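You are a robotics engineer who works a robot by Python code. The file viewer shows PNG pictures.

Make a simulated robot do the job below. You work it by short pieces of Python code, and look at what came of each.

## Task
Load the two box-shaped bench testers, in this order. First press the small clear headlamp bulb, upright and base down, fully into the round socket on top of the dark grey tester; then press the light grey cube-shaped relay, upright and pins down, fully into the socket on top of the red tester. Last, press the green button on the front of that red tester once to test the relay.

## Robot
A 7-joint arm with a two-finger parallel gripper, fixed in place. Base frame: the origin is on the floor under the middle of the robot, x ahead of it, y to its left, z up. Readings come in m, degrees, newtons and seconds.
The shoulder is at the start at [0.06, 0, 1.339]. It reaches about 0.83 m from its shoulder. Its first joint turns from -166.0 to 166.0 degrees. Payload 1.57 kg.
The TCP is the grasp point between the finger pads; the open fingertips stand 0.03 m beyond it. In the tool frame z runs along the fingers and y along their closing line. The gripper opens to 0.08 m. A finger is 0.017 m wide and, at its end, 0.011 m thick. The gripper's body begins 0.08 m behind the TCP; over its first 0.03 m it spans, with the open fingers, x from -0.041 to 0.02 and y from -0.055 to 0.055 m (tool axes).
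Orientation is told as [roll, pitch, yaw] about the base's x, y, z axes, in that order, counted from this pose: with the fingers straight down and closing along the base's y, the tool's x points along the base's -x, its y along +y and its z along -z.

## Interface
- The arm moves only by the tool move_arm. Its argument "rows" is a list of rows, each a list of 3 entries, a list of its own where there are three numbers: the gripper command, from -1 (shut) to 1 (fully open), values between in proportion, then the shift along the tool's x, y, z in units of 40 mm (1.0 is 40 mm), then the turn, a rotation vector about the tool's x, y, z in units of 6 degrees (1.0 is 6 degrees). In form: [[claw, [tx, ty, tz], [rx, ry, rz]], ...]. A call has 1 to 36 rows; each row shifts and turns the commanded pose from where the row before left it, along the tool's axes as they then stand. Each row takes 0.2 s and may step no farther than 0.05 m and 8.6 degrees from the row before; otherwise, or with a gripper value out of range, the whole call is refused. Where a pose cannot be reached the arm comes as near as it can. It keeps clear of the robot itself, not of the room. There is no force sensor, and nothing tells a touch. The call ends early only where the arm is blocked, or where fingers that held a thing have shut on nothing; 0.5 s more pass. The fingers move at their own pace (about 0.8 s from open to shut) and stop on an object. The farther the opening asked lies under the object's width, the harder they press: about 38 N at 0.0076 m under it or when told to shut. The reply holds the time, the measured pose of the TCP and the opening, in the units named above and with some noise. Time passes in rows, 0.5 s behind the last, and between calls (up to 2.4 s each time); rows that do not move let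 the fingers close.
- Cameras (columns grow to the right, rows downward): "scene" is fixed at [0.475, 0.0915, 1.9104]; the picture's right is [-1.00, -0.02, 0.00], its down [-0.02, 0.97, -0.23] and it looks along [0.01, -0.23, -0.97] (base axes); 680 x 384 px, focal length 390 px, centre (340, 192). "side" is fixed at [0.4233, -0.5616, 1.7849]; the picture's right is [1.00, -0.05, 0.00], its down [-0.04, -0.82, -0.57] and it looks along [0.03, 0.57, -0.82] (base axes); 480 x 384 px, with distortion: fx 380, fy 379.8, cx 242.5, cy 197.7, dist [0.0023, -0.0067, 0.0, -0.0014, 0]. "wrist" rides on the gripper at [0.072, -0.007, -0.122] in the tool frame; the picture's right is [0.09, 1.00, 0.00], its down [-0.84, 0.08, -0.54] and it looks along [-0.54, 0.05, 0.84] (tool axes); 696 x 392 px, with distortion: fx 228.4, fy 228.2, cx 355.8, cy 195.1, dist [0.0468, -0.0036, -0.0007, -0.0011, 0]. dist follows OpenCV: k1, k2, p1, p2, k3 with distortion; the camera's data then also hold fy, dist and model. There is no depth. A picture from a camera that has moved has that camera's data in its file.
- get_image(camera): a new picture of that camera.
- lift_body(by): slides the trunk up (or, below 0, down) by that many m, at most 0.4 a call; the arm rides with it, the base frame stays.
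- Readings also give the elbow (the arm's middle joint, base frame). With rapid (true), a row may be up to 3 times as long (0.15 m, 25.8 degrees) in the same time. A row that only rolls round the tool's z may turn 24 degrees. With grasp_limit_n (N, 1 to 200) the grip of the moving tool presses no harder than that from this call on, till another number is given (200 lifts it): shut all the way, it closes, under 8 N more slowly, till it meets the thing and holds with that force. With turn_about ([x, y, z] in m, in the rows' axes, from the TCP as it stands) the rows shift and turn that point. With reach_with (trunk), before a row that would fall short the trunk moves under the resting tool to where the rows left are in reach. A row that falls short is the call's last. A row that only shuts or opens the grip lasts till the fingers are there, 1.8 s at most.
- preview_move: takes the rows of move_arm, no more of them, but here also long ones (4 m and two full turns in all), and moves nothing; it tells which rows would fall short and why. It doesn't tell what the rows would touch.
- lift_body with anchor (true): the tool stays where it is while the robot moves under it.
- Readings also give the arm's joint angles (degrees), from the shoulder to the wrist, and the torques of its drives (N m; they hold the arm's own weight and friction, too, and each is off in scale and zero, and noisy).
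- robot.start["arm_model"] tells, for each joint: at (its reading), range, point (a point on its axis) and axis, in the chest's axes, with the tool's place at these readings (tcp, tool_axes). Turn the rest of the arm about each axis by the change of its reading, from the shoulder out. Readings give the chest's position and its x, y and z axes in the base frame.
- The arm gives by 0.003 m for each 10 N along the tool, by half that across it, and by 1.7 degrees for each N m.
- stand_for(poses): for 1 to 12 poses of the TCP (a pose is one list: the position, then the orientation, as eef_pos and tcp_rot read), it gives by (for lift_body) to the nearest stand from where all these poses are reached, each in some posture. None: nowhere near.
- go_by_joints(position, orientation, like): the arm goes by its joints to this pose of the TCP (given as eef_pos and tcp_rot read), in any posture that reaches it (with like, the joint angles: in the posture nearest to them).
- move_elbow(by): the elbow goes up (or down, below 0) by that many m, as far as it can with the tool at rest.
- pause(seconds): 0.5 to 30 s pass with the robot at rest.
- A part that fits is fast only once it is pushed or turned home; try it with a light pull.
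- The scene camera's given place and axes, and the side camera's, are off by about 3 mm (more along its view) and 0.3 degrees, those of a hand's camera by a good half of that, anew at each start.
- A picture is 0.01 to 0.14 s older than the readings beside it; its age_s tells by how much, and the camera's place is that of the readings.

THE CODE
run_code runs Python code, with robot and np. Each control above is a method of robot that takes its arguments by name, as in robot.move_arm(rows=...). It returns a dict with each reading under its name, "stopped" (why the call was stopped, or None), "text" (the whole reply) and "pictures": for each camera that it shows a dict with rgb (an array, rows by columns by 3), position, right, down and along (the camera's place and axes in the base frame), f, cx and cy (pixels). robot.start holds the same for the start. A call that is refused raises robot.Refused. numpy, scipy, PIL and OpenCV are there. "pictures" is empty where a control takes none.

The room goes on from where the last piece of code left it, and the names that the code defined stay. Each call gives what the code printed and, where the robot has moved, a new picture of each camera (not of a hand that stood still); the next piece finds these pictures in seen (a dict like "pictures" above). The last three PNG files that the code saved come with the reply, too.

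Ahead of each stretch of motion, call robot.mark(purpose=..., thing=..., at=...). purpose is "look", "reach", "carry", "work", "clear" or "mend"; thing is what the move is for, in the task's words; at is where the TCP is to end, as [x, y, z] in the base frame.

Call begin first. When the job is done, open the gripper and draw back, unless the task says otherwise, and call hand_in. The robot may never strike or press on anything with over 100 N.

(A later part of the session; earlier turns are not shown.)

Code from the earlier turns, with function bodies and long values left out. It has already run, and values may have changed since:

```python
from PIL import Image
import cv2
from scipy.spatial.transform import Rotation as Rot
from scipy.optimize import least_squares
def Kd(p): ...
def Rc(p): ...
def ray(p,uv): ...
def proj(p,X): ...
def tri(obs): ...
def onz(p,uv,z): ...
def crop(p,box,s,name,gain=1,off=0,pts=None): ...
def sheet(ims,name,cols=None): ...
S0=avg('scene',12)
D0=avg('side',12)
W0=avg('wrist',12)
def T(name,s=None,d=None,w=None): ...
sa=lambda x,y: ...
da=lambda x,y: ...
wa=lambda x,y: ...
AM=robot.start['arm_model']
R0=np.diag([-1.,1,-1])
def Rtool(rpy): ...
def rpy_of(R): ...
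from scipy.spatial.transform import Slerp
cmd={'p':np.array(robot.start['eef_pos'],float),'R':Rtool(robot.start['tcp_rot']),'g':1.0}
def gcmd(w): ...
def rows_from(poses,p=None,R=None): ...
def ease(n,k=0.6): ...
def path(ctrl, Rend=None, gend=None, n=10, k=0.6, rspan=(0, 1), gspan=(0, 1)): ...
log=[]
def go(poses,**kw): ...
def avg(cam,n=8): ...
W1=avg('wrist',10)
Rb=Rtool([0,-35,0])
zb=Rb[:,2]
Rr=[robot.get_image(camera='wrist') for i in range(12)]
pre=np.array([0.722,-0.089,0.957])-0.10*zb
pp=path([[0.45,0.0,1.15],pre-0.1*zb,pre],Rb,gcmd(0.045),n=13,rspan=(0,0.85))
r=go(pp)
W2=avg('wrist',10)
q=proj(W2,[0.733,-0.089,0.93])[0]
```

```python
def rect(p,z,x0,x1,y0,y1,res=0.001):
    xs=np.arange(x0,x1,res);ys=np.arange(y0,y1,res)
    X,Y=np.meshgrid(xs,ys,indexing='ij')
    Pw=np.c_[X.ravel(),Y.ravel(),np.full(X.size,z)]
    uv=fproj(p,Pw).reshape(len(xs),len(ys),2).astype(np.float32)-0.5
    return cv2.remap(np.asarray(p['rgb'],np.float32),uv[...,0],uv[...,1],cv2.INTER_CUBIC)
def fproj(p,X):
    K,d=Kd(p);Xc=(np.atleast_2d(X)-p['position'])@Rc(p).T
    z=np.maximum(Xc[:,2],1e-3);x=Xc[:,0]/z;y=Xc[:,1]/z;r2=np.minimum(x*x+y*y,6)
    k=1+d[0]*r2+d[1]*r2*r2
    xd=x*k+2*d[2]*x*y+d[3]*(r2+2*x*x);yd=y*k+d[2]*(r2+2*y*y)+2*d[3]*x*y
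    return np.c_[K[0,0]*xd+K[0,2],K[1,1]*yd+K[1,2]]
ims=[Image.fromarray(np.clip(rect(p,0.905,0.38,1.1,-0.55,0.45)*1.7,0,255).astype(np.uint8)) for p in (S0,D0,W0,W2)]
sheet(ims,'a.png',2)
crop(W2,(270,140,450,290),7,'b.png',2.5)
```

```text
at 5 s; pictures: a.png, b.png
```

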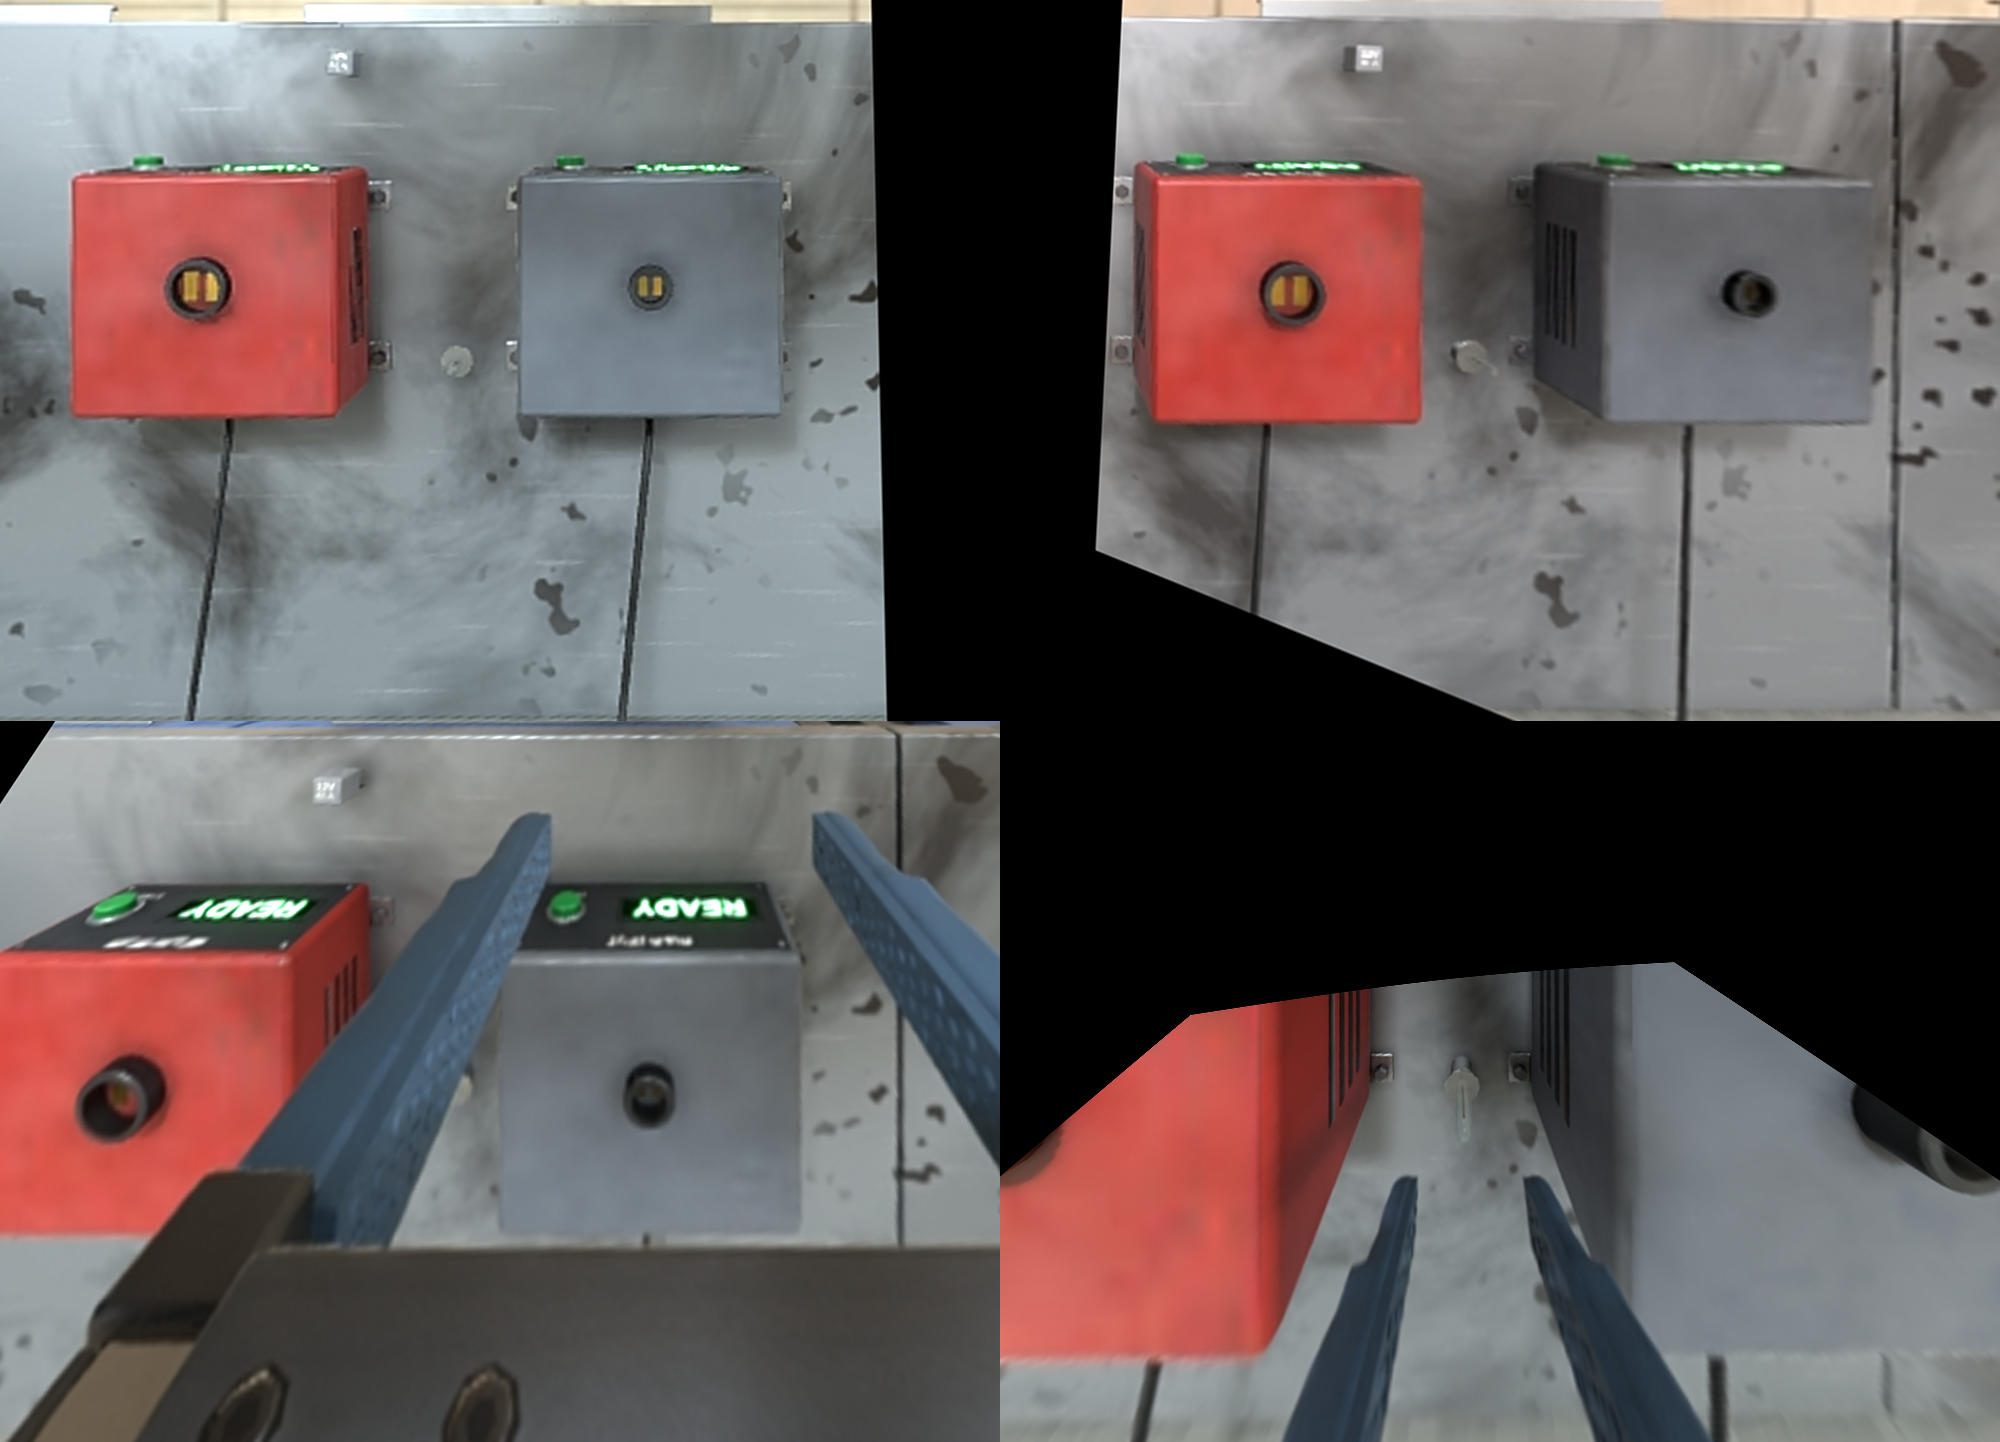

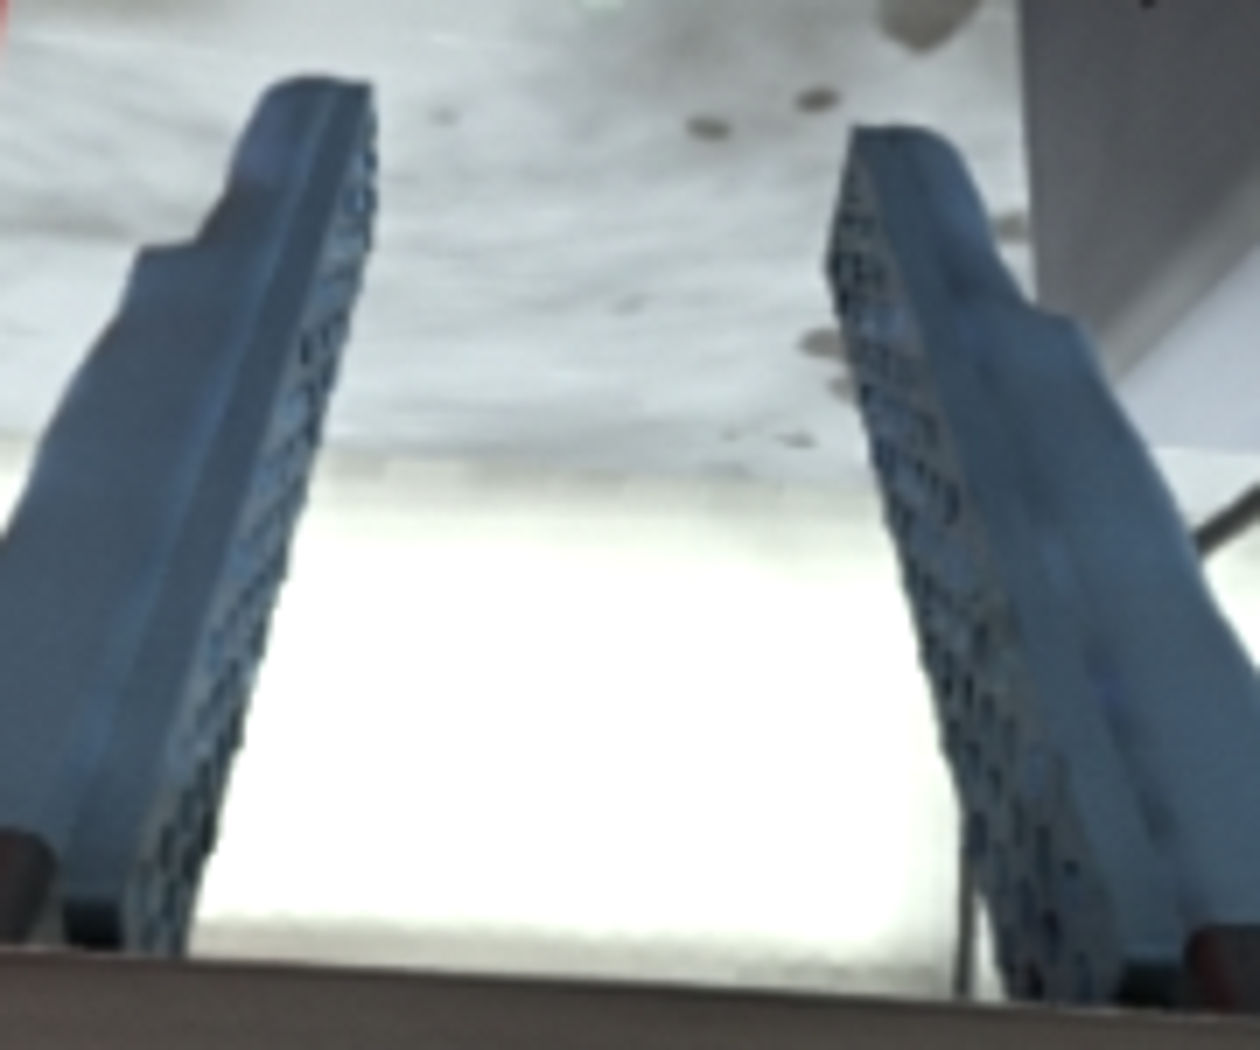

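```python
from scipy.ndimage import gaussian_filter
# nominal mount
Rt0=np.array(AM['tool_axes']).T
mount_p=R0.T@(W0['position']-np.array(robot.start['eef_pos'])); print('mount from start',mount_p)
for W,(p,R) in ((W0,(np.array([0.3446,0.1152,1.2607]),R0)),(W1,(np.array([0.3446,0.1152,1.1407]),R0)),(W2,W2['cmd'])):
    print(R.T@(W['position']-p),(Rc(W)@R).ravel())
V={'S':S0,'D':D0,'W0':W0,'W1':W1,'W2':W2}
def hp(a):
    g=np.log(a.mean(2).clip(5));return (gaussian_filter(g,1.0)-gaussian_filter(g,10)).astype(np.float32)
def match(ref,oth,x,y,z=0.905,h=0.014,s=0.012,res=0.0005):
    m=0.01
    A=hp(rect(ref,z,x-h-m,x+h+m+1e-9,y-h-m,y+h+m+1e-9,res));k=int(round(m/res));A=A[k:-k,k:-k]
    B=hp(rect(oth,z,x-h-s-m,x+h+s+m+1e-9,y-h-s-m,y+h+s+m+1e-9,res))[k:-k,k:-k]
    C=cv2.matchTemplate(B,A,cv2.TM_CCOEFF_NORMED);i,j=np.unravel_index(C.argmax(),C.shape)
    d=np.array([i,j])*res-s
    return C.max(),d,fproj(oth,np.array([x+d[0],y+d[1],z]))[0]
patches=[(513,462),(492,477),(572,511),(548,592),(563,620),(735,485),(812,72),(860,98),(790,46),(795,240),(822,414),(848,410),(540,668),(760,688),(835,153),(865,290),(874,383),(443,483),(712,510),(530,640),(825,284),(848,357)]
OBS={}
for n,(c,rw) in enumerate(patches):
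    x,y=0.38+rw/1000,-0.55+c/1000;o={'S':fproj(S0,np.array([x,y,0.905]))[0]};s=''
    for k in('D','W0','W1','W2'):
        sc,d,uv=match(S0,V[k],x,y)
        if sc>0.72:o[k]=uv;s+=f' {k} {sc:.2f} {d*1000}'
    print(n,(c,rw),s)
    if len(o)>1:OBS['b%d'%n]=o
```

```text
mount from start [ 0.0706 -0.0069 -0.122 ]
[ 0.072  -0.0072 -0.1218] [ 0.0926  0.9957 -0.0001 -0.8369  0.0778 -0.5418 -0.5395  0.0503  0.8405]
[ 0.0721 -0.0058 -0.1233] [ 0.0925  0.9957  0.0004 -0.8368  0.0779 -0.542  -0.5397  0.0498  0.8404]
[ 0.0729 -0.008  -0.1206] [ 0.0926  0.9957 -0.0033 -0.8388  0.0763 -0.5391 -0.5366  0.0527  0.8422]
0 (513, 462)  D 0.99 [-6.  0.]
1 (492, 477)  D 0.97 [-6.5  0. ] W0 0.89 [-8.5  2.5] W2 0.72 [-12.   1.]
2 (572, 511)  D 0.98 [-6.  0.]
3 (548, 592)  D 0.96 [-6.5  0. ]
4 (563, 620)  D 0.97 [-7.  -0.5]
5 (735, 485)  D 0.93 [-5.5 -0.5]
6 (812, 72)  D 0.94 [-4.   0.5] W0 0.97 [-8.5  2. ]
7 (860, 98) 
8 (790, 46)  D 0.93 [-4.  1.] W0 0.96 [-8.5  2. ]
9 (795, 240) 
10 (822, 414)  W0 0.93 [-8.5  2.5]
11 (848, 410)  W0 0.92 [-9.  3.]
12 (540, 668)  D 0.97 [-7.  -0.5]
13 (760, 688)  D 0.97 [-6.5 -1. ]
14 (835, 153)  D 0.94 [-3.5  1. ]
15 (865, 290) 
16 (874, 383) 
17 (443, 483)  D 0.97 [-6.5  0.5] W0 0.88 [-8.5  4. ] W2 0.73 [-12.   1.]
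18 (712, 510)  D 0.88 [-6.  0.]
19 (530, 640)  D 0.90 [-7. -1.]
20 (825, 284)  W0 0.92 [-9.  3.] W2 0.77 [12. -8.]
21 (848, 357)
at 5 s; pictures: none, as the robot has not moved
```

```python
def tile(p,X,h=12,s=16,gain=2.0,uv=None):
    q=fproj(p,np.array(X,float))[0] if uv is None else uv;b=(int(q[0])-h,int(q[1])-h,int(q[0])+h,int(q[1])+h);print(b[:2],end=' ')
    return crop(p,b,s,None,gain)
b1=[0.733,-0.17,0.908];b2=[0.733,-0.033,0.908];b3=[0.573,-0.17,0.908]
sheet([tile(S0,b1),tile(W2,b1,16,12,3),tile(D0,b2,gain=3),tile(W2,b2,16,12,3),tile(S0,b3),tile(W0,b3),tile(W1,b3),tile(W0,[0.642,0.1,1.022],gain=3)],'a.png',4);print()
sheet([tile(W0,None,uv=(295,158),h=20,s=12,gain=2),tile(W0,None,uv=(418,168),h=20,s=12),tile(W2,None,uv=(320,158),h=20,s=12,gain=2.5),tile(W2,None,uv=(394,166),h=20,s=12,gain=2.5)],'b.png',2)
```

```text
(233, 168) (266, 82) (335, 204) (391, 94) (293, 169) (214, 171) (184, 202) (324, 234) 
(275, 138) (398, 148) (300, 138) (374, 146)
at 5 s; pictures: a.png, b.png
```

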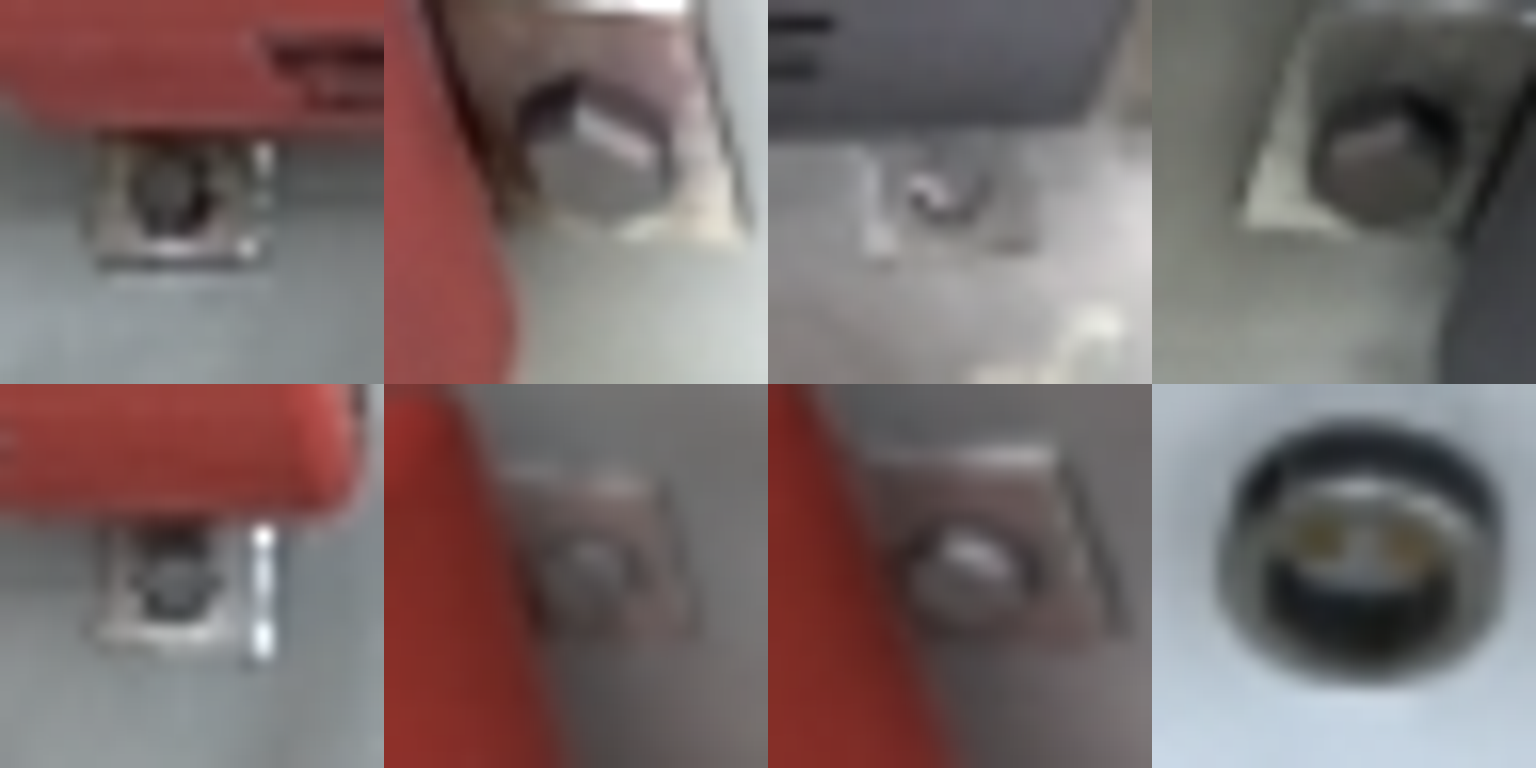

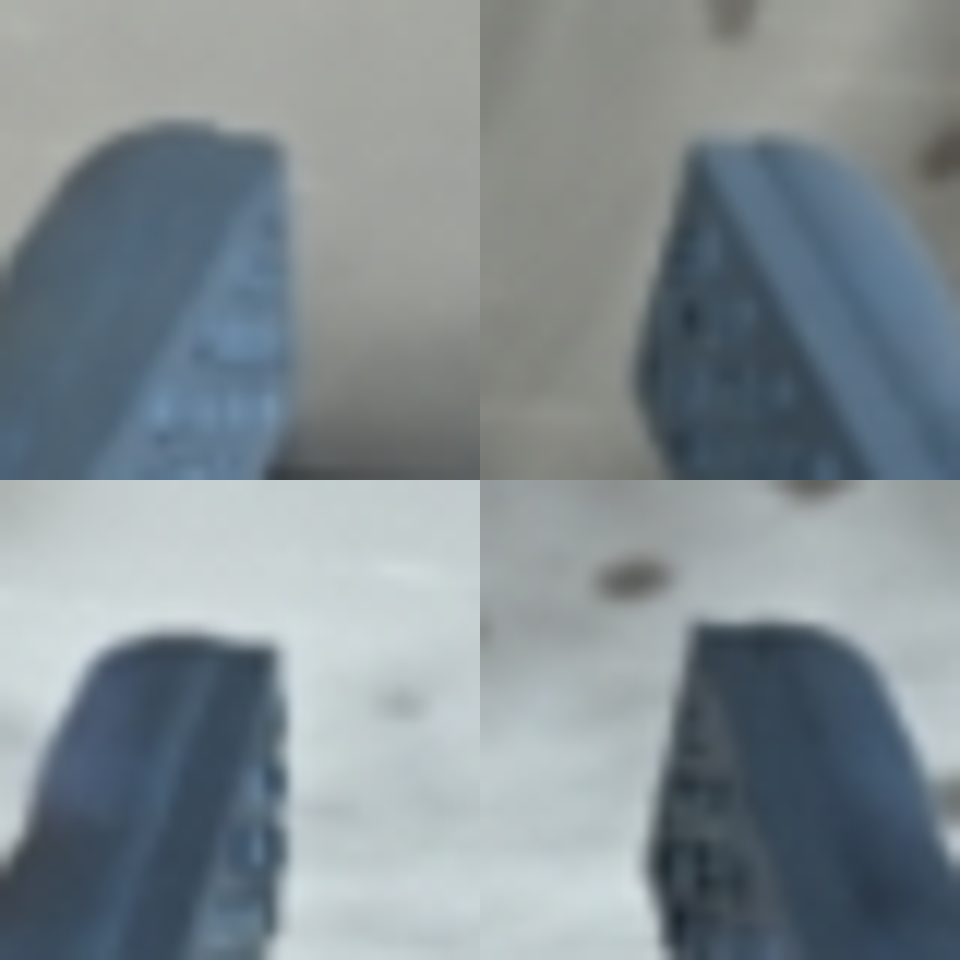

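```python
OBS['b20'].pop('W2');OBS['b17'].pop('W2');OBS['b1'].pop('W2')
OBS['b1']['W2']=(374+(634-480)/12,146+(579-480)/12)
OBS['b0']['W2']=(270+818/7,140+99/7)
OBS['b17']['W2']=(300+402/12,138+(702-480)/12)
OBS['b12']['W2']=(270+795/7,140+439/7)
OBS['bolt1']={'S':(233+168/16,168+188/16),'W2':(266+(597-384)/12,82+175/12)}
OBS['bolt2']={'D':(335+(950-768)/16,204+178/16),'W2':(391+(1385-1152)/12,94+188/12)}
OBS['bolt3']={'S':(293+176/16,169+(578-384)/16),'W0':(214+(585-384)/16,171+(585-384)/16),'W1':(184+(958-768)/16,202+(587-384)/16)}
OBS['flange']={'S':(225+239/16,194+239/16),'D':(337+(722-480)/16,215+266/16),'W2':(316+499/12,82+355/12)}
OBS['gsock']={'S':(248+240/16,270+248/16),'D':(298+(718-480)/16,138+222/16),'W0':(324+(1360-1152)/16,234+(583-384)/16)}
OBS['rsock']={'S':(259+233/16,102+(720-480)/16),'D':(325+(717-480)/14,283+(693-480)/14),'W0':wa(428,540),'W1':(426/6,120+1016/6)}
OBS['relay']={'S':(340+237/16,154+(708-480)/16),'D':(226+(722-480)/16,260+(688-480)/16),'W0':wa(622,113),'W1':(803/6,120+196/6)}
OBS['rbtn']={'S':sa(657,209),'D':da(343,1182),'W0':wa(272,272),'W1':(122/6,120+495/6)}
M_p=np.array([0.072,-0.007,-0.122]);M_R=Rc(W0)@R0   # camera rows in tool frame
TP={'W0':(np.array([0.3446,0.1152,1.2607]),R0),'W1':(np.array([0.3444,0.1156,1.1408]),R0),'W2':(np.array([0.6652,-0.0895,1.0383]),Rtool([0.2,-34.85,0.05]))}
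FING=[((0.008,-0.0399,0.03),(298.75,149.5)),((0.008,0.0399,0.03),(415.7,159.5)),((0.008,-0.023,0.03),(323.3,151.75)),((0.008,0.023,0.03),(391.7,157.8)),
      ((-0.008,-0.0399,0.03),(299.7,171.7)),((-0.008,0.0399,0.03),(410.8,180.9)),((-0.008,-0.023,0.03),(324,173.5)),((-0.008,0.023,0.03),(387.75,178.9))]
def mk(p,pos,R):
    q=dict(p);q['position']=pos;q['right'],q['down'],q['along']=R;return q
dR=lambda v:Rot.from_rotvec(np.radians(v)).as_matrix()
print(fproj(mk(W0,M_p,M_R),np.array([f[0] for f in FING]))-np.array([f[1] for f in FING]))
def BA(show=True):
    names=list(OBS);wk=list(TP)
    X0=np.array([tri([(V[k],np.array(u,float)) for k,u in OBS[n].items()])[0] for n in names])
    def cams(x):
        C={}
        for i,k in enumerate('SD'):C[k]=mk(V[k],V[k]['position']+x[6*i:6*i+3]/1000,dR(x[6*i+3:6*i+6])@Rc(V[k]))
        mp=M_p+x[12:15]/1000;mR=dR(x[15:18])@M_R;C['T']=mk(W0,mp,mR)
        for i,k in enumerate(wk):
            d=x[19+6*i:25+6*i];p=TP[k][0]+d[:3]/1000;R=dR(d[3:])@TP[k][1]
            C[k]=mk(V[k],p+R@mp,mR@R.T);C[k]['tool']=(p,R)
        return C
    n0=19+6*len(wk)
    def res(x):
        C=cams(x);X=X0+x[n0:].reshape(-1,3)/1000
        r=[x[:12]/np.tile([3,3,4,.3,.3,.3],2),x[12:18]/[1.7,1.7,1.7,.2,.2,.2],x[19:n0]/np.tile([.6,.6,.6,.12,.12,.12],len(wk))]
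        for k in C:
            if k=='T':continue
            idx=[i for i,n in enumerate(names) if k in OBS[n]]
            if idx:r.append(((fproj(C[k],X[idx])-np.array([OBS[names[i]][k] for i in idx]))/0.35).ravel())
        r.append(np.array([(X[i,2]-0.9-x[18]/1000)/0.0002 for i,n in enumerate(names) if n[0]=='b' and n[1].isdigit()]))
        r.append(((fproj(C['T'],np.array([f[0] for f in FING]))-np.array([f[1] for f in FING]))/0.8).ravel())
        return np.concatenate(r)
    s=least_squares(res,np.zeros(n0+3*len(names)),loss='soft_l1',f_scale=2)
    x=s.x;C=cams(x);X=dict(zip(names,X0+x[n0:].reshape(-1,3)/1000))
    sd=np.sqrt(np.diag(np.linalg.inv(s.jac.T@s.jac)))
    if show:
        print('cost',s.cost,'S',x[:6],'D',x[6:12],'mount',x[12:18],'bench',0.9+x[18]/1000,sd[18]);print(x[19:n0].reshape(-1,6))
        for i,n in enumerate(names):
            if not n[1].isdigit():print(n,X[n],sd[n0+3*i:n0+3*i+3].round(1),{k:np.round(fproj(C[k],X[n])[0]-u,1).tolist() for k,u in OBS[n].items()})
    return C,X
C,X=BA()
```

```text
[[ 1.7104  0.8047]
 [-3.1743  0.6093]
 [ 1.4581  0.7609]
 [-2.47    0.3494]
 [ 1.6563 -0.924 ]
 [-3.1273 -1.3235]
 [ 0.3819 -0.7793]
 [-2.1924 -1.1163]]
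cost 162.31419748963663 S [-2.0317 -0.0677 -4.2766  0.0662 -0.1916  0.1257] D [ 0.6271 -1.2864 -3.0029  0.0617  0.0921  0.238 ] mount [-2.8764  0.5193  5.4499 -0.1534  0.2567  0.052 ] bench 0.8986804109717809 1.9780251834148832
[[-0.0042  0.2789  0.1432  0.085  -0.0607 -0.0136]
 [-0.0334 -0.182   0.11   -0.0725  0.0751  0.0539]
 [ 0.0899 -0.0388 -0.104  -0.046   0.037  -0.1107]]
bolt1 [ 0.7292 -0.1669  0.9128] [2.5 1.2 2.6] {'S': [-0.1, 0.3], 'W2': [-0.1, 0.0]}
bolt2 [ 0.7268 -0.0347  0.9155] [2.6 1.2 2.7] {'D': [0.1, -0.2], 'W2': [-0.1, -0.1]}
bolt3 [ 0.571  -0.1685  0.9078] [1.9 1.4 2.5] {'S': [-0.2, 0.3], 'W0': [-0.1, -0.4], 'W1': [-0.0, 0.1]}
flange [ 0.7298 -0.0896  0.9217] [2.1 0.8 2.2] {'S': [0.0, -0.6], 'D': [0.2, -0.1], 'W2': [0.2, -0.1]}
gsock [0.6394 0.1002 1.0206] [1.6 1.  1.8] {'S': [-0.1, 0.0], 'D': [-0.2, 0.1], 'W0': [-0.0, 0.1]}
rsock [ 0.64   -0.2995  1.0218] [1.8 1.3 1.7] {'S': [0.2, -0.3], 'D': [-0.3, 0.1], 'W0': [-0.2, 0.6], 'W1': [0.3, -0.0]}
relay [ 0.4375 -0.199   0.9375] [1.3 1.2 1.8] {'S': [0.1, 0.0], 'D': [0.2, 0.0], 'W0': [0.4, 0.0], 'W1': [-0.2, -0.1]}
rbtn [ 0.5293 -0.3739  0.9554] [1.7 1.5 1.9] {'S': [0.0, 0.2], 'D': [0.2, 0.0], 'W0': [0.1, -0.1], 'W1': [-0.1, 0.0]}
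at 5 s; pictures: none, as the robot has not moved
```

```python
for n in OBS:
    e={k:np.round(fproj(C[k],X[n])[0]-u,1).tolist() for k,u in OBS[n].items()}
    if np.abs(list(e.values())).max()>0.7:print(n,e)
OBS['b12'].pop('W2')
FING=[((np.sign(f[0][0]),f[0][1]),f[1]) for f in FING]
def BA(show=True):
    names=list(OBS);wk=list(TP)
    X0=np.array([tri([(V[k],np.array(u,float)) for k,u in OBS[n].items()])[0] for n in names])
    def cams(x):
        C={}
        for i,k in enumerate('SD'):C[k]=mk(V[k],V[k]['position']+x[6*i:6*i+3]/1000,dR(x[6*i+3:6*i+6])@Rc(V[k]))
        mp=M_p+x[12:15]/1000;mR=dR(x[15:18])@M_R;C['T']=mk(W0,mp,mR)
        for i,k in enumerate(wk):
            d=x[22+6*i:28+6*i];p=TP[k][0]+d[:3]/1000;R=dR(d[3:])@TP[k][1]
            C[k]=mk(V[k],p+R@mp,mR@R.T);C[k]['tool']=(p,R)
        return C
    n0=22+6*len(wk)
    def res(x):
        C=cams(x);X=X0+x[n0:].reshape(-1,3)/1000
        r=[x[:12]/np.tile([3,3,4,.3,.3,.3],2),x[12:18]/[1.7,1.7,1.7,.2,.2,.2],x[19:22]/[1,1,0.8],x[22:n0]/np.tile([.6,.6,.6,.12,.12,.12],len(wk))]
        for k in C:
            if k=='T':continue
            idx=[i for i,n in enumerate(names) if k in OBS[n]]
            if idx:r.append(((fproj(C[k],X[idx])-np.array([OBS[names[i]][k] for i in idx]))/0.3).ravel())
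        r.append(np.array([(X[i,2]-0.9-x[18]/1000)/0.0002 for i,n in enumerate(names) if n[0]=='b' and n[1].isdigit()]))
        bz=[X[i,2] for i,n in enumerate(names) if n.startswith('bolt')];r.append((np.array(bz)-np.mean(bz))/0.0005)
        F=np.array([[f[0][0]*(0.0085+x[19]/1000),f[0][1]+np.sign(f[0][1])*x[20]/1000,0.03+x[21]/1000] for f in FING])
        r.append(((fproj(C['T'],F)-np.array([f[1] for f in FING]))/0.6).ravel())
        return np.concatenate(r)
    s=least_squares(res,np.zeros(n0+3*len(names)),loss='soft_l1',f_scale=2)
    x=s.x;C=cams(x);X=dict(zip(names,X0+x[n0:].reshape(-1,3)/1000))
    sd=np.sqrt(np.diag(np.linalg.inv(s.jac.T@s.jac)))
    if show:
        print('cost',s.cost,'S',x[:6],'D',x[6:12],'mount',x[12:18],'bench',0.9+x[18]/1000,sd[18],'fing',x[19:22]);print(x[22:n0].reshape(-1,6))
        for i,n in enumerate(names):
            e={k:np.round(fproj(C[k],X[n])[0]-u,1).tolist() for k,u in OBS[n].items()}
            if not n[1].isdigit() or np.abs(list(e.values())).max()>0.7:print(n,X[n],sd[n0+3*i:n0+3*i+3].round(1),e)
    return C,X
C,X=BA()
```

```text
b1 {'S': [0.4, 0.4], 'D': [-0.4, -0.3], 'W0': [0.6, -0.2], 'W2': [-13.1, 2.9]}
b12 {'S': [-0.2, 0.5], 'D': [-0.1, -0.3], 'W2': [-1.3, -0.5]}
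b17 {'S': [0.1, -0.5], 'D': [0.1, 0.5], 'W0': [-0.5, -0.1], 'W2': [7.8, 0.2]}
cost 176.86539407194422 S [-1.5372 -0.1829  0.2012  0.1364 -0.2862  0.036 ] D [-0.4003 -1.706   0.5401  0.0844  0.0767  0.1138] mount [-1.1534 -0.1831  1.4995 -0.1389  0.0741  0.011 ] bench 0.8989116248291535 1.9108251629589235 fing [ 0.035   1.0397 -0.3486]
[[ 0.2153  0.2695 -0.0951  0.036   0.0145 -0.055 ]
 [-0.0649 -0.2253  0.0612 -0.0544  0.1044  0.0259]
 [-0.0717  0.0315  0.017  -0.026  -0.0647  0.0262]]
b1 [ 0.851  -0.0558  0.8988] [2.4 1.1 1.9] {'S': [0.3, 0.4], 'D': [-0.3, -0.2], 'W0': [0.6, -0.3], 'W2': [-14.2, 2.9]}
b17 [ 0.8577 -0.1068  0.8989] [2.4 1.1 1.9] {'S': [0.0, -0.4], 'D': [0.1, 0.5], 'W0': [-0.5, -0.2], 'W2': [7.2, 0.1]}
bolt1 [ 0.7292 -0.1677  0.9119] [2.2 1.1 2.1] {'S': [-0.1, 0.3], 'W2': [-0.1, -0.0]}
bolt2 [ 0.729  -0.0321  0.9121] [2.2 1.  2.2] {'D': [0.4, -0.2], 'W2': [-0.0, -0.2]}
bolt3 [ 0.569  -0.1674  0.9116] [1.8 1.2 2.1] {'S': [0.1, 0.4], 'W0': [-0.1, -0.2], 'W1': [-0.1, 0.3]}
flange [ 0.7299 -0.0891  0.9209] [2.1 0.7 2. ] {'S': [0.0, -0.3], 'D': [0.1, 0.0], 'W2': [0.1, -0.0]}
gsock [0.6393 0.1006 1.0221] [1.6 0.9 1.8] {'S': [-0.1, -0.0], 'D': [-0.2, 0.1], 'W0': [0.1, 0.1]}
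rsock [ 0.6391 -0.3     1.0237] [1.8 1.1 1.7] {'S': [0.2, -0.3], 'D': [-0.3, 0.0], 'W0': [-0.3, 0.6], 'W1': [0.4, -0.1]}
relay [ 0.4361 -0.199   0.9396] [1.4 1.1 1.9] {'S': [0.1, -0.2], 'D': [0.1, -0.0], 'W0': [0.4, 0.1], 'W1': [-0.2, -0.1]}
rbtn [ 0.5281 -0.3743  0.957 ] [1.7 1.4 2. ] {'S': [-0.1, 0.1], 'D': [0.2, -0.0], 'W0': [0.1, -0.1], 'W1': [-0.1, -0.1]}
at 5 s; pictures: none, as the robot has not moved
```

```python
OBS['b1']['W2']=(270+710/7,140+128/7);OBS['b17'].pop('W2')
C,X=BA()
def circ(c,r,n=48):
    a=np.linspace(0,2*np.pi,n,endpoint=False);return np.array(c)+np.c_[r*np.cos(a),r*np.sin(a),0*a]
f=X['flange']
def onx(p,uv,x):
    o,v=ray(p,uv);return o+v*(x-o[0])/v[0]
u=lambda x,y:(316+x/12,82+y/12)
print('tip',onx(C['W2'],u(478,722),f[0]),'flange w',onz(C['W2'],u(318,340),f[2]),onz(C['W2'],u(678,365),f[2]))
print('glass',onx(C['W2'],u(412,520),f[0]),onx(C['W2'],u(570,525),f[0]),'base',onx(C['W2'],u(388,205),f[0]),onx(C['W2'],u(626,210),f[0]),'base bottom',onx(C['W2'],u(508,100),f[0]-0.011))
P3=np.vstack([circ(f,0.0165),circ([f[0],f[1],0.9],0.011)])
crop(C['W2'],(316,82,396,162),12,'a.png',1.8,pts=fproj(C['W2'],P3))
g=X['gsock'];P3=np.vstack([circ(g,0.02),circ(g,0.014),circ(g-[0,0,0.016],0.02)])
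crop(C['W2'],(630,130,696,200),12,'b.png',3,pts=fproj(C['W2'],P3))
g=X['rsock'];P3=np.vstack([circ(g,0.026),circ(g,0.02),circ(g-[0,0,0.018],0.026)])
crop(C['W1'],(40,260,110,310),14,'c.png',2,pts=fproj(C['W1'],P3))
```

```text
cost 16.36517363582436 S [-1.8706 -0.2804  0.7308  0.1343 -0.2471  0.0415] D [-0.4466 -2.6913  0.8503  0.044   0.0639  0.147 ] mount [-1.0508 -0.2112  1.1877 -0.1446  0.067   0.0102] bench 0.8997846357691947 1.8786288091811363 fing [ 0.0489  1.0949 -0.3956]
[[ 0.2924  0.2199 -0.0859  0.0411 -0.05   -0.0609]
 [-0.0071 -0.1829  0.0805 -0.0607  0.0878  0.042 ]
 [-0.1901  0.074  -0.0301 -0.0178  0.0165  0.0213]]
bolt1 [ 0.7298 -0.1681  0.9109] [2.2 1.1 2.1] {'S': [0.0, 0.3], 'W2': [-0.1, 0.0]}
bolt2 [ 0.7295 -0.0317  0.9111] [2.2 1.  2.1] {'D': [0.3, -0.1], 'W2': [-0.0, -0.1]}
bolt3 [ 0.5698 -0.168   0.9108] [1.8 1.2 2.1] {'S': [-0.1, 0.3], 'W0': [-0.1, -0.3], 'W1': [-0.1, 0.3]}
flange [ 0.7305 -0.089   0.92  ] [2.1 0.7 2. ] {'S': [0.1, -0.1], 'D': [0.0, 0.2], 'W2': [0.1, 0.1]}
gsock [0.6396 0.1006 1.0226] [1.6 0.9 1.7] {'S': [-0.1, -0.0], 'D': [-0.2, 0.1], 'W0': [0.0, 0.1]}
rsock [ 0.6395 -0.3003  1.0239] [1.8 1.1 1.7] {'S': [0.2, -0.3], 'D': [-0.3, 0.0], 'W0': [-0.2, 0.6], 'W1': [0.3, -0.1]}
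relay [ 0.4364 -0.1993  0.9397] [1.4 1.1 1.9] {'S': [0.1, -0.2], 'D': [0.1, -0.0], 'W0': [0.4, 0.1], 'W1': [-0.2, -0.1]}
rbtn [ 0.5285 -0.3747  0.9571] [1.7 1.4 1.9] {'S': [-0.1, 0.1], 'D': [0.2, -0.0], 'W0': [0.1, -0.1], 'W1': [-0.1, -0.0]}
tip [ 0.7305 -0.0891  0.959 ] flange w [ 0.7308 -0.1053  0.92  ] [ 0.7295 -0.0732  0.92  ]
glass [ 0.7305 -0.0958  0.9388] [ 0.7305 -0.0821  0.9378] base [ 0.7305 -0.1     0.9041] [ 0.7305 -0.0783  0.9018] base bottom [ 0.7195 -0.0902  0.9019]
at 5 s; pictures: a.png, b.png, c.png
```

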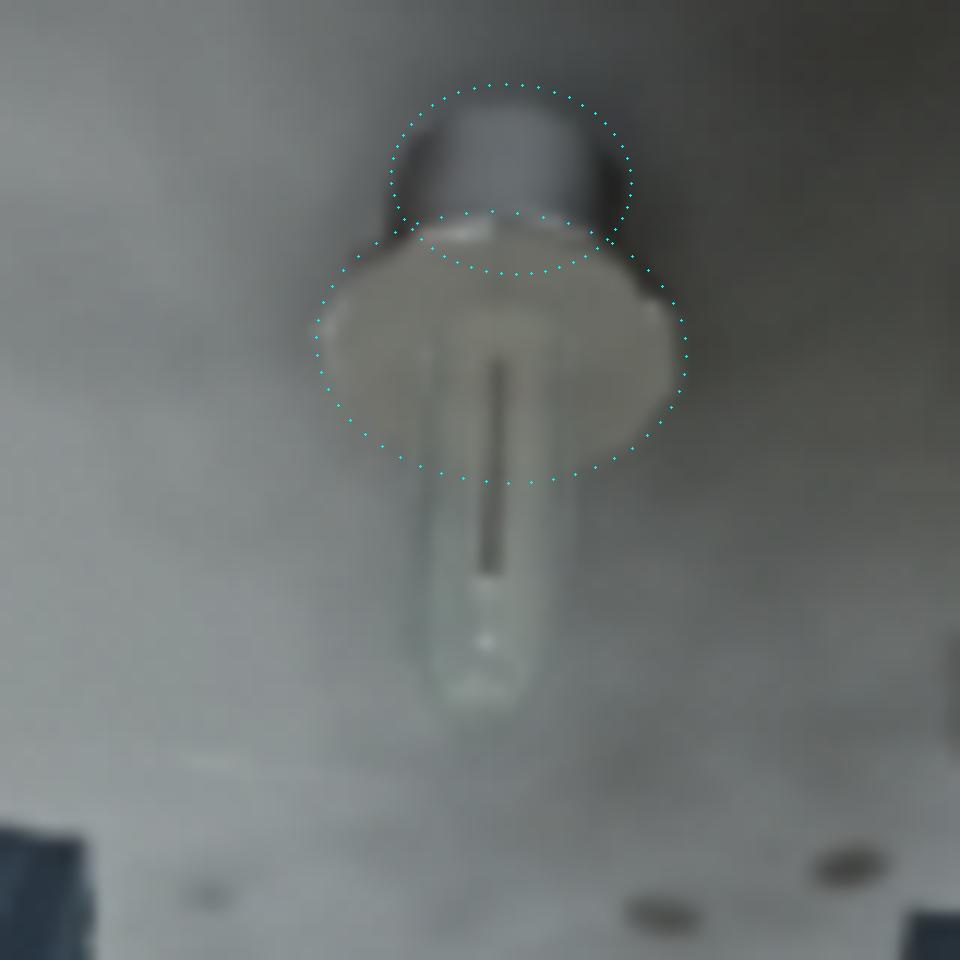

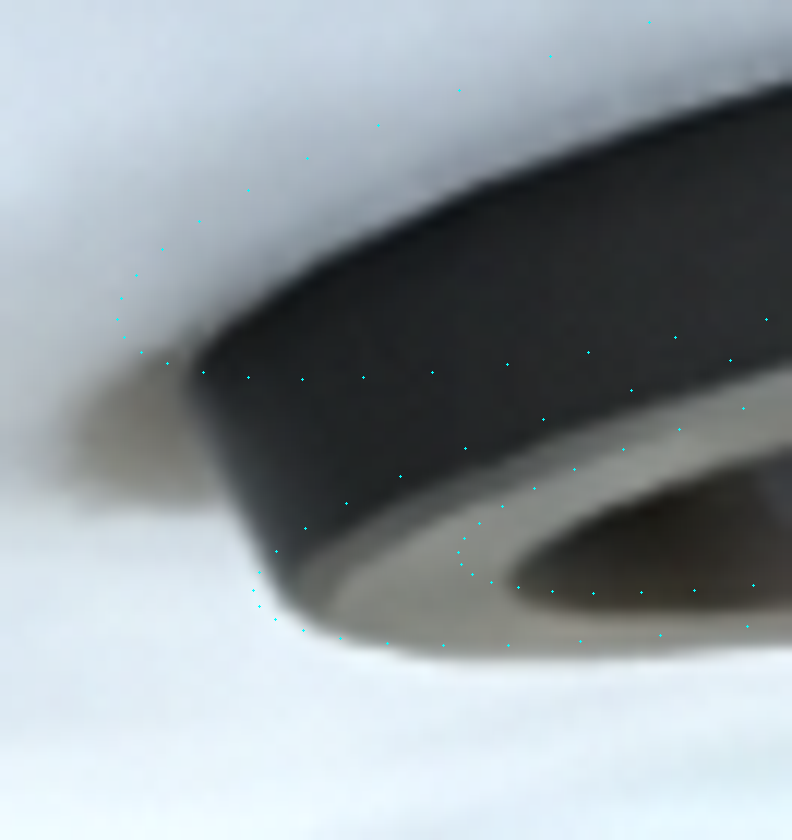

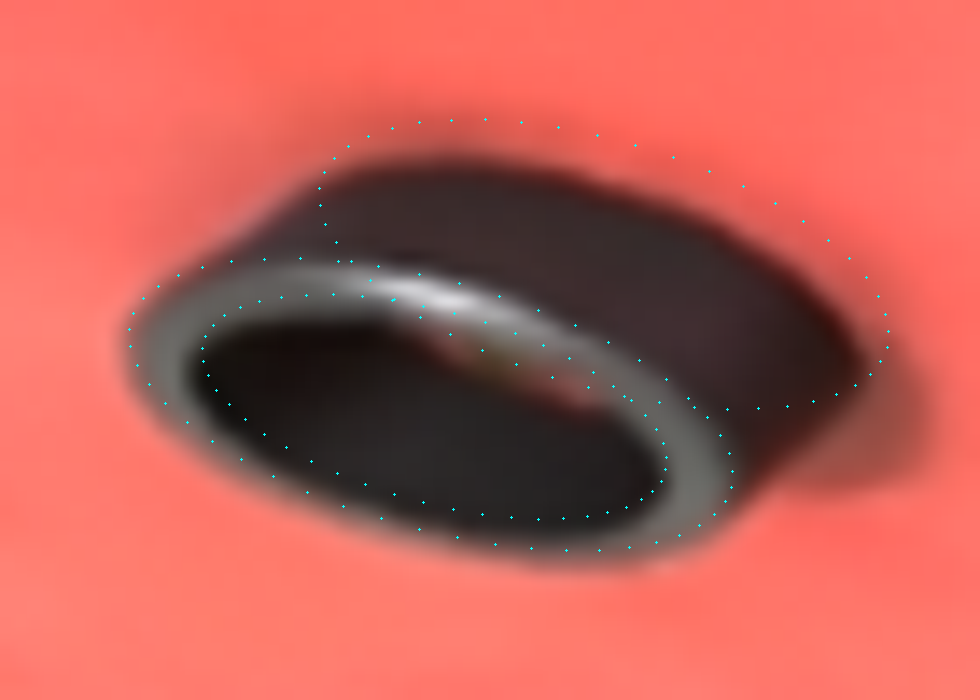

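```python
gp=np.array([0.7205,-0.089,0.9522])
pp=path([gp],Rb,gcmd(0.038),n=6,k=0.9)
print(robot.preview_move(rows=rows_from(pp+[(gp+[-0.02,0,0.15],Rb,-1),(np.array([0.63,0.1,1.10]),Rb,-1),(np.array([0.63,0.1,1.05]),Rb,-1)]))['text'])
robot.mark(purpose='reach',thing='headlamp bulb',at=gp.tolist())
r=go(pp)
W3=avg('wrist',10);S3=avg('scene',6);D3=avg('side',6)
def toolpose(r,W=None):
    ps=[cmd['p'],np.array(r['eef_pos'])];Rs=[Rtool(r['tcp_rot'])]
    if W is not None:
        R=Rc(W).T@M_R;ps.append(W['position']-R@M_p);Rs.append(R)
    print('pose estimates',np.array(ps),[rpy_of(R) for R in Rs])
    return np.mean(ps[:2],0),Rot.from_matrix(Rs).mean().as_matrix()
def wcam(W,tp): return mk(W,tp[0]+tp[1]@C['T']['position'],Rc(C['T'])@tp[1].T)
V['W3']=W3;tp3=toolpose(r,W3);c3=wcam(W3,tp3)
P3=np.vstack([circ(f,0.016),circ([f[0],f[1],0.9],0.0105)])
crop(c3,(305,105,405,205),10,'a.png',2,pts=fproj(c3,P3))
```

```text
every row is in reach
t: 6.9
eef_pos: [0.721, -0.088, 0.9506]
tcp_rot: [0.2, -35.1, 0.1]
finger_gap: 0.0369
joint angles: [41.0, 79.2, -89.2, 62.3, -114.8, 53.5, -153.1]
joint torques: [-0.63, 12.98, 5.17, 0.47, -0.25, -0.53, -0.06]
elbow: [0.299, -0.1709, 1.163]
joints allow a turn about the tool's z of: [350.0, -20.0]
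trunk travel left (down, up): [-0.594, 0.396]
chest position: [0.0, 0.0004, 1.2196]
chest axes: [[1.0, 0.0, 0.0], [0.0, 1.0, 0.0], [0.0, 0.0, 1.0]]
stopped None cmd [ 0.7205 -0.089   0.9522] [  0. -35.   0.] err mm [ 0.5  1.  -1.6]
pose estimates [[ 0.7205 -0.089   0.9522]
 [ 0.721  -0.088   0.9506]
 [ 0.7212 -0.0877  0.9515]] [array([  0.2, -35.1,   0.1]), array([  0.1925, -35.0571,   0.0578])]
at 7 s; pictures: scene, wrist, side, a.png
```

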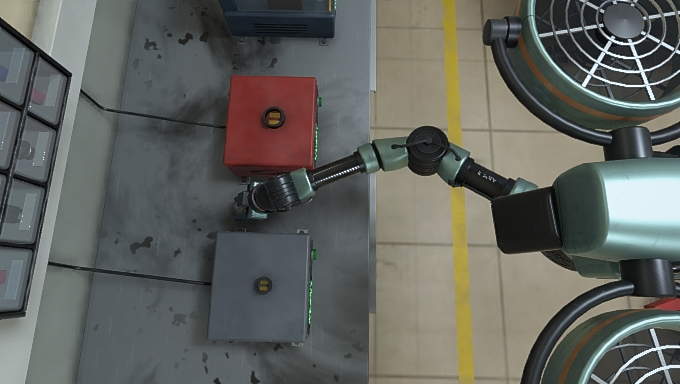

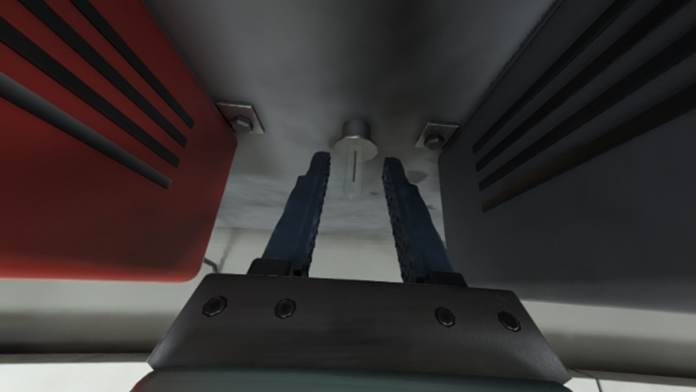

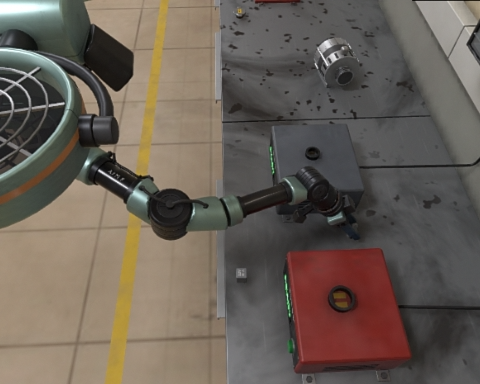

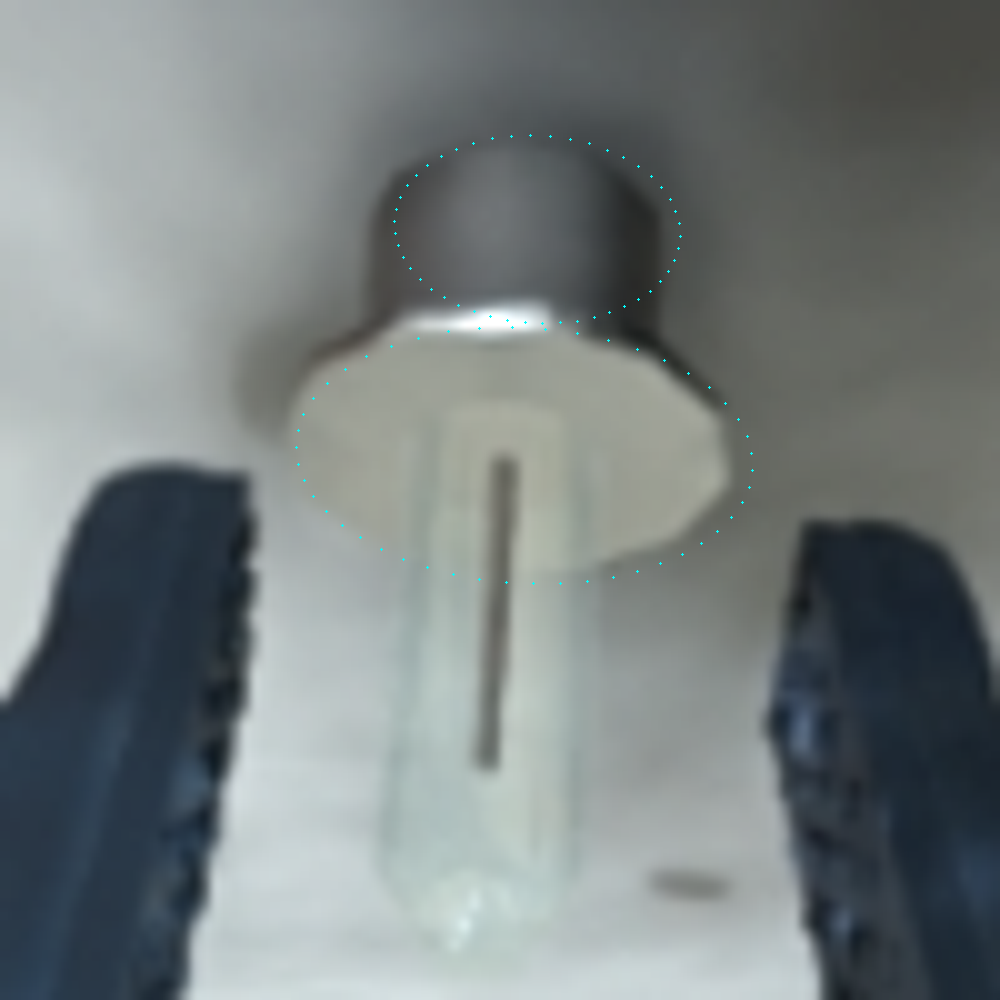

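```python
sheet([tile(W3,None,uv=(241,124),h=20,s=14,gain=3),tile(W3,None,uv=(435,141),h=20,s=14,gain=4)],'a.png',2)
TP['W3']=(np.array([0.7209,-0.0882,0.9514]),tp3[1])
OBS['flange']['W3']=(305+508/10,105+459/10)
OBS['b1']['W3']=(305+690/10,105+884/10)
C,X=BA()
print('flange in tool',C['W3']['tool'][1].T@(X['flange']-C['W3']['tool'][0]), 'corner',C['W3']['tool'][0]+C['W3']['tool'][1]@[0.0085,0,0.03])
```

```text
(221, 104) (415, 121) cost 17.64394024567333 S [-1.7046 -0.2174  1.348   0.1217 -0.2374  0.021 ] D [-0.464  -3.3744  1.6679  0.0768  0.0442  0.1253] mount [-1.1342 -0.1612  1.3099 -0.1562  0.0806  0.0112] bench 0.8986788246553906 1.416582993837925 fing [ 0.0415  1.0686 -0.3804]
[[ 0.3321  0.1946 -0.1     0.0396 -0.0527 -0.0709]
 [-0.0244 -0.1802  0.054  -0.0529  0.0942  0.0349]
 [-0.1727 -0.2523 -0.1738 -0.058   0.0436 -0.0227]
 [-0.0407  0.3766  0.1523  0.0225 -0.0262  0.0499]]
bolt1 [ 0.7306 -0.1689  0.9099] [2.2 0.9 1.8] {'S': [0.0, 0.3], 'W2': [-0.1, 0.0]}
bolt2 [ 0.7304 -0.0319  0.9101] [2.1 0.9 1.8] {'D': [0.3, -0.1], 'W2': [-0.0, -0.1]}
bolt3 [ 0.5703 -0.1687  0.9099] [1.8 1.1 1.8] {'S': [-0.1, 0.3], 'W0': [-0.1, -0.3], 'W1': [-0.1, 0.2]}
flange [ 0.7312 -0.0894  0.9192] [2.  0.5 1.6] {'S': [0.1, -0.1], 'D': [-0.0, 0.2], 'W2': [0.1, 0.1], 'W3': [-0.0, -0.0]}
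gsock [0.6403 0.1004 1.0218] [1.6 0.8 1.5] {'S': [-0.1, -0.0], 'D': [-0.2, 0.1], 'W0': [0.0, 0.1]}
rsock [ 0.64   -0.3011  1.0232] [1.8 1.  1.5] {'S': [0.2, -0.3], 'D': [-0.3, 0.0], 'W0': [-0.2, 0.6], 'W1': [0.3, -0.1]}
relay [ 0.4366 -0.1999  0.9389] [1.4 1.  1.7] {'S': [0.2, -0.2], 'D': [0.1, -0.0], 'W0': [0.4, 0.1], 'W1': [-0.1, -0.0]}
rbtn [ 0.5288 -0.3755  0.9564] [1.7 1.3 1.7] {'S': [-0.1, 0.1], 'D': [0.2, -0.0], 'W0': [0.1, -0.1], 'W1': [-0.1, -0.0]}
flange in tool [ 0.0102 -0.0018  0.0324] corner [ 0.7312 -0.0877  0.9221]
at 7 s; pictures: a.png
```

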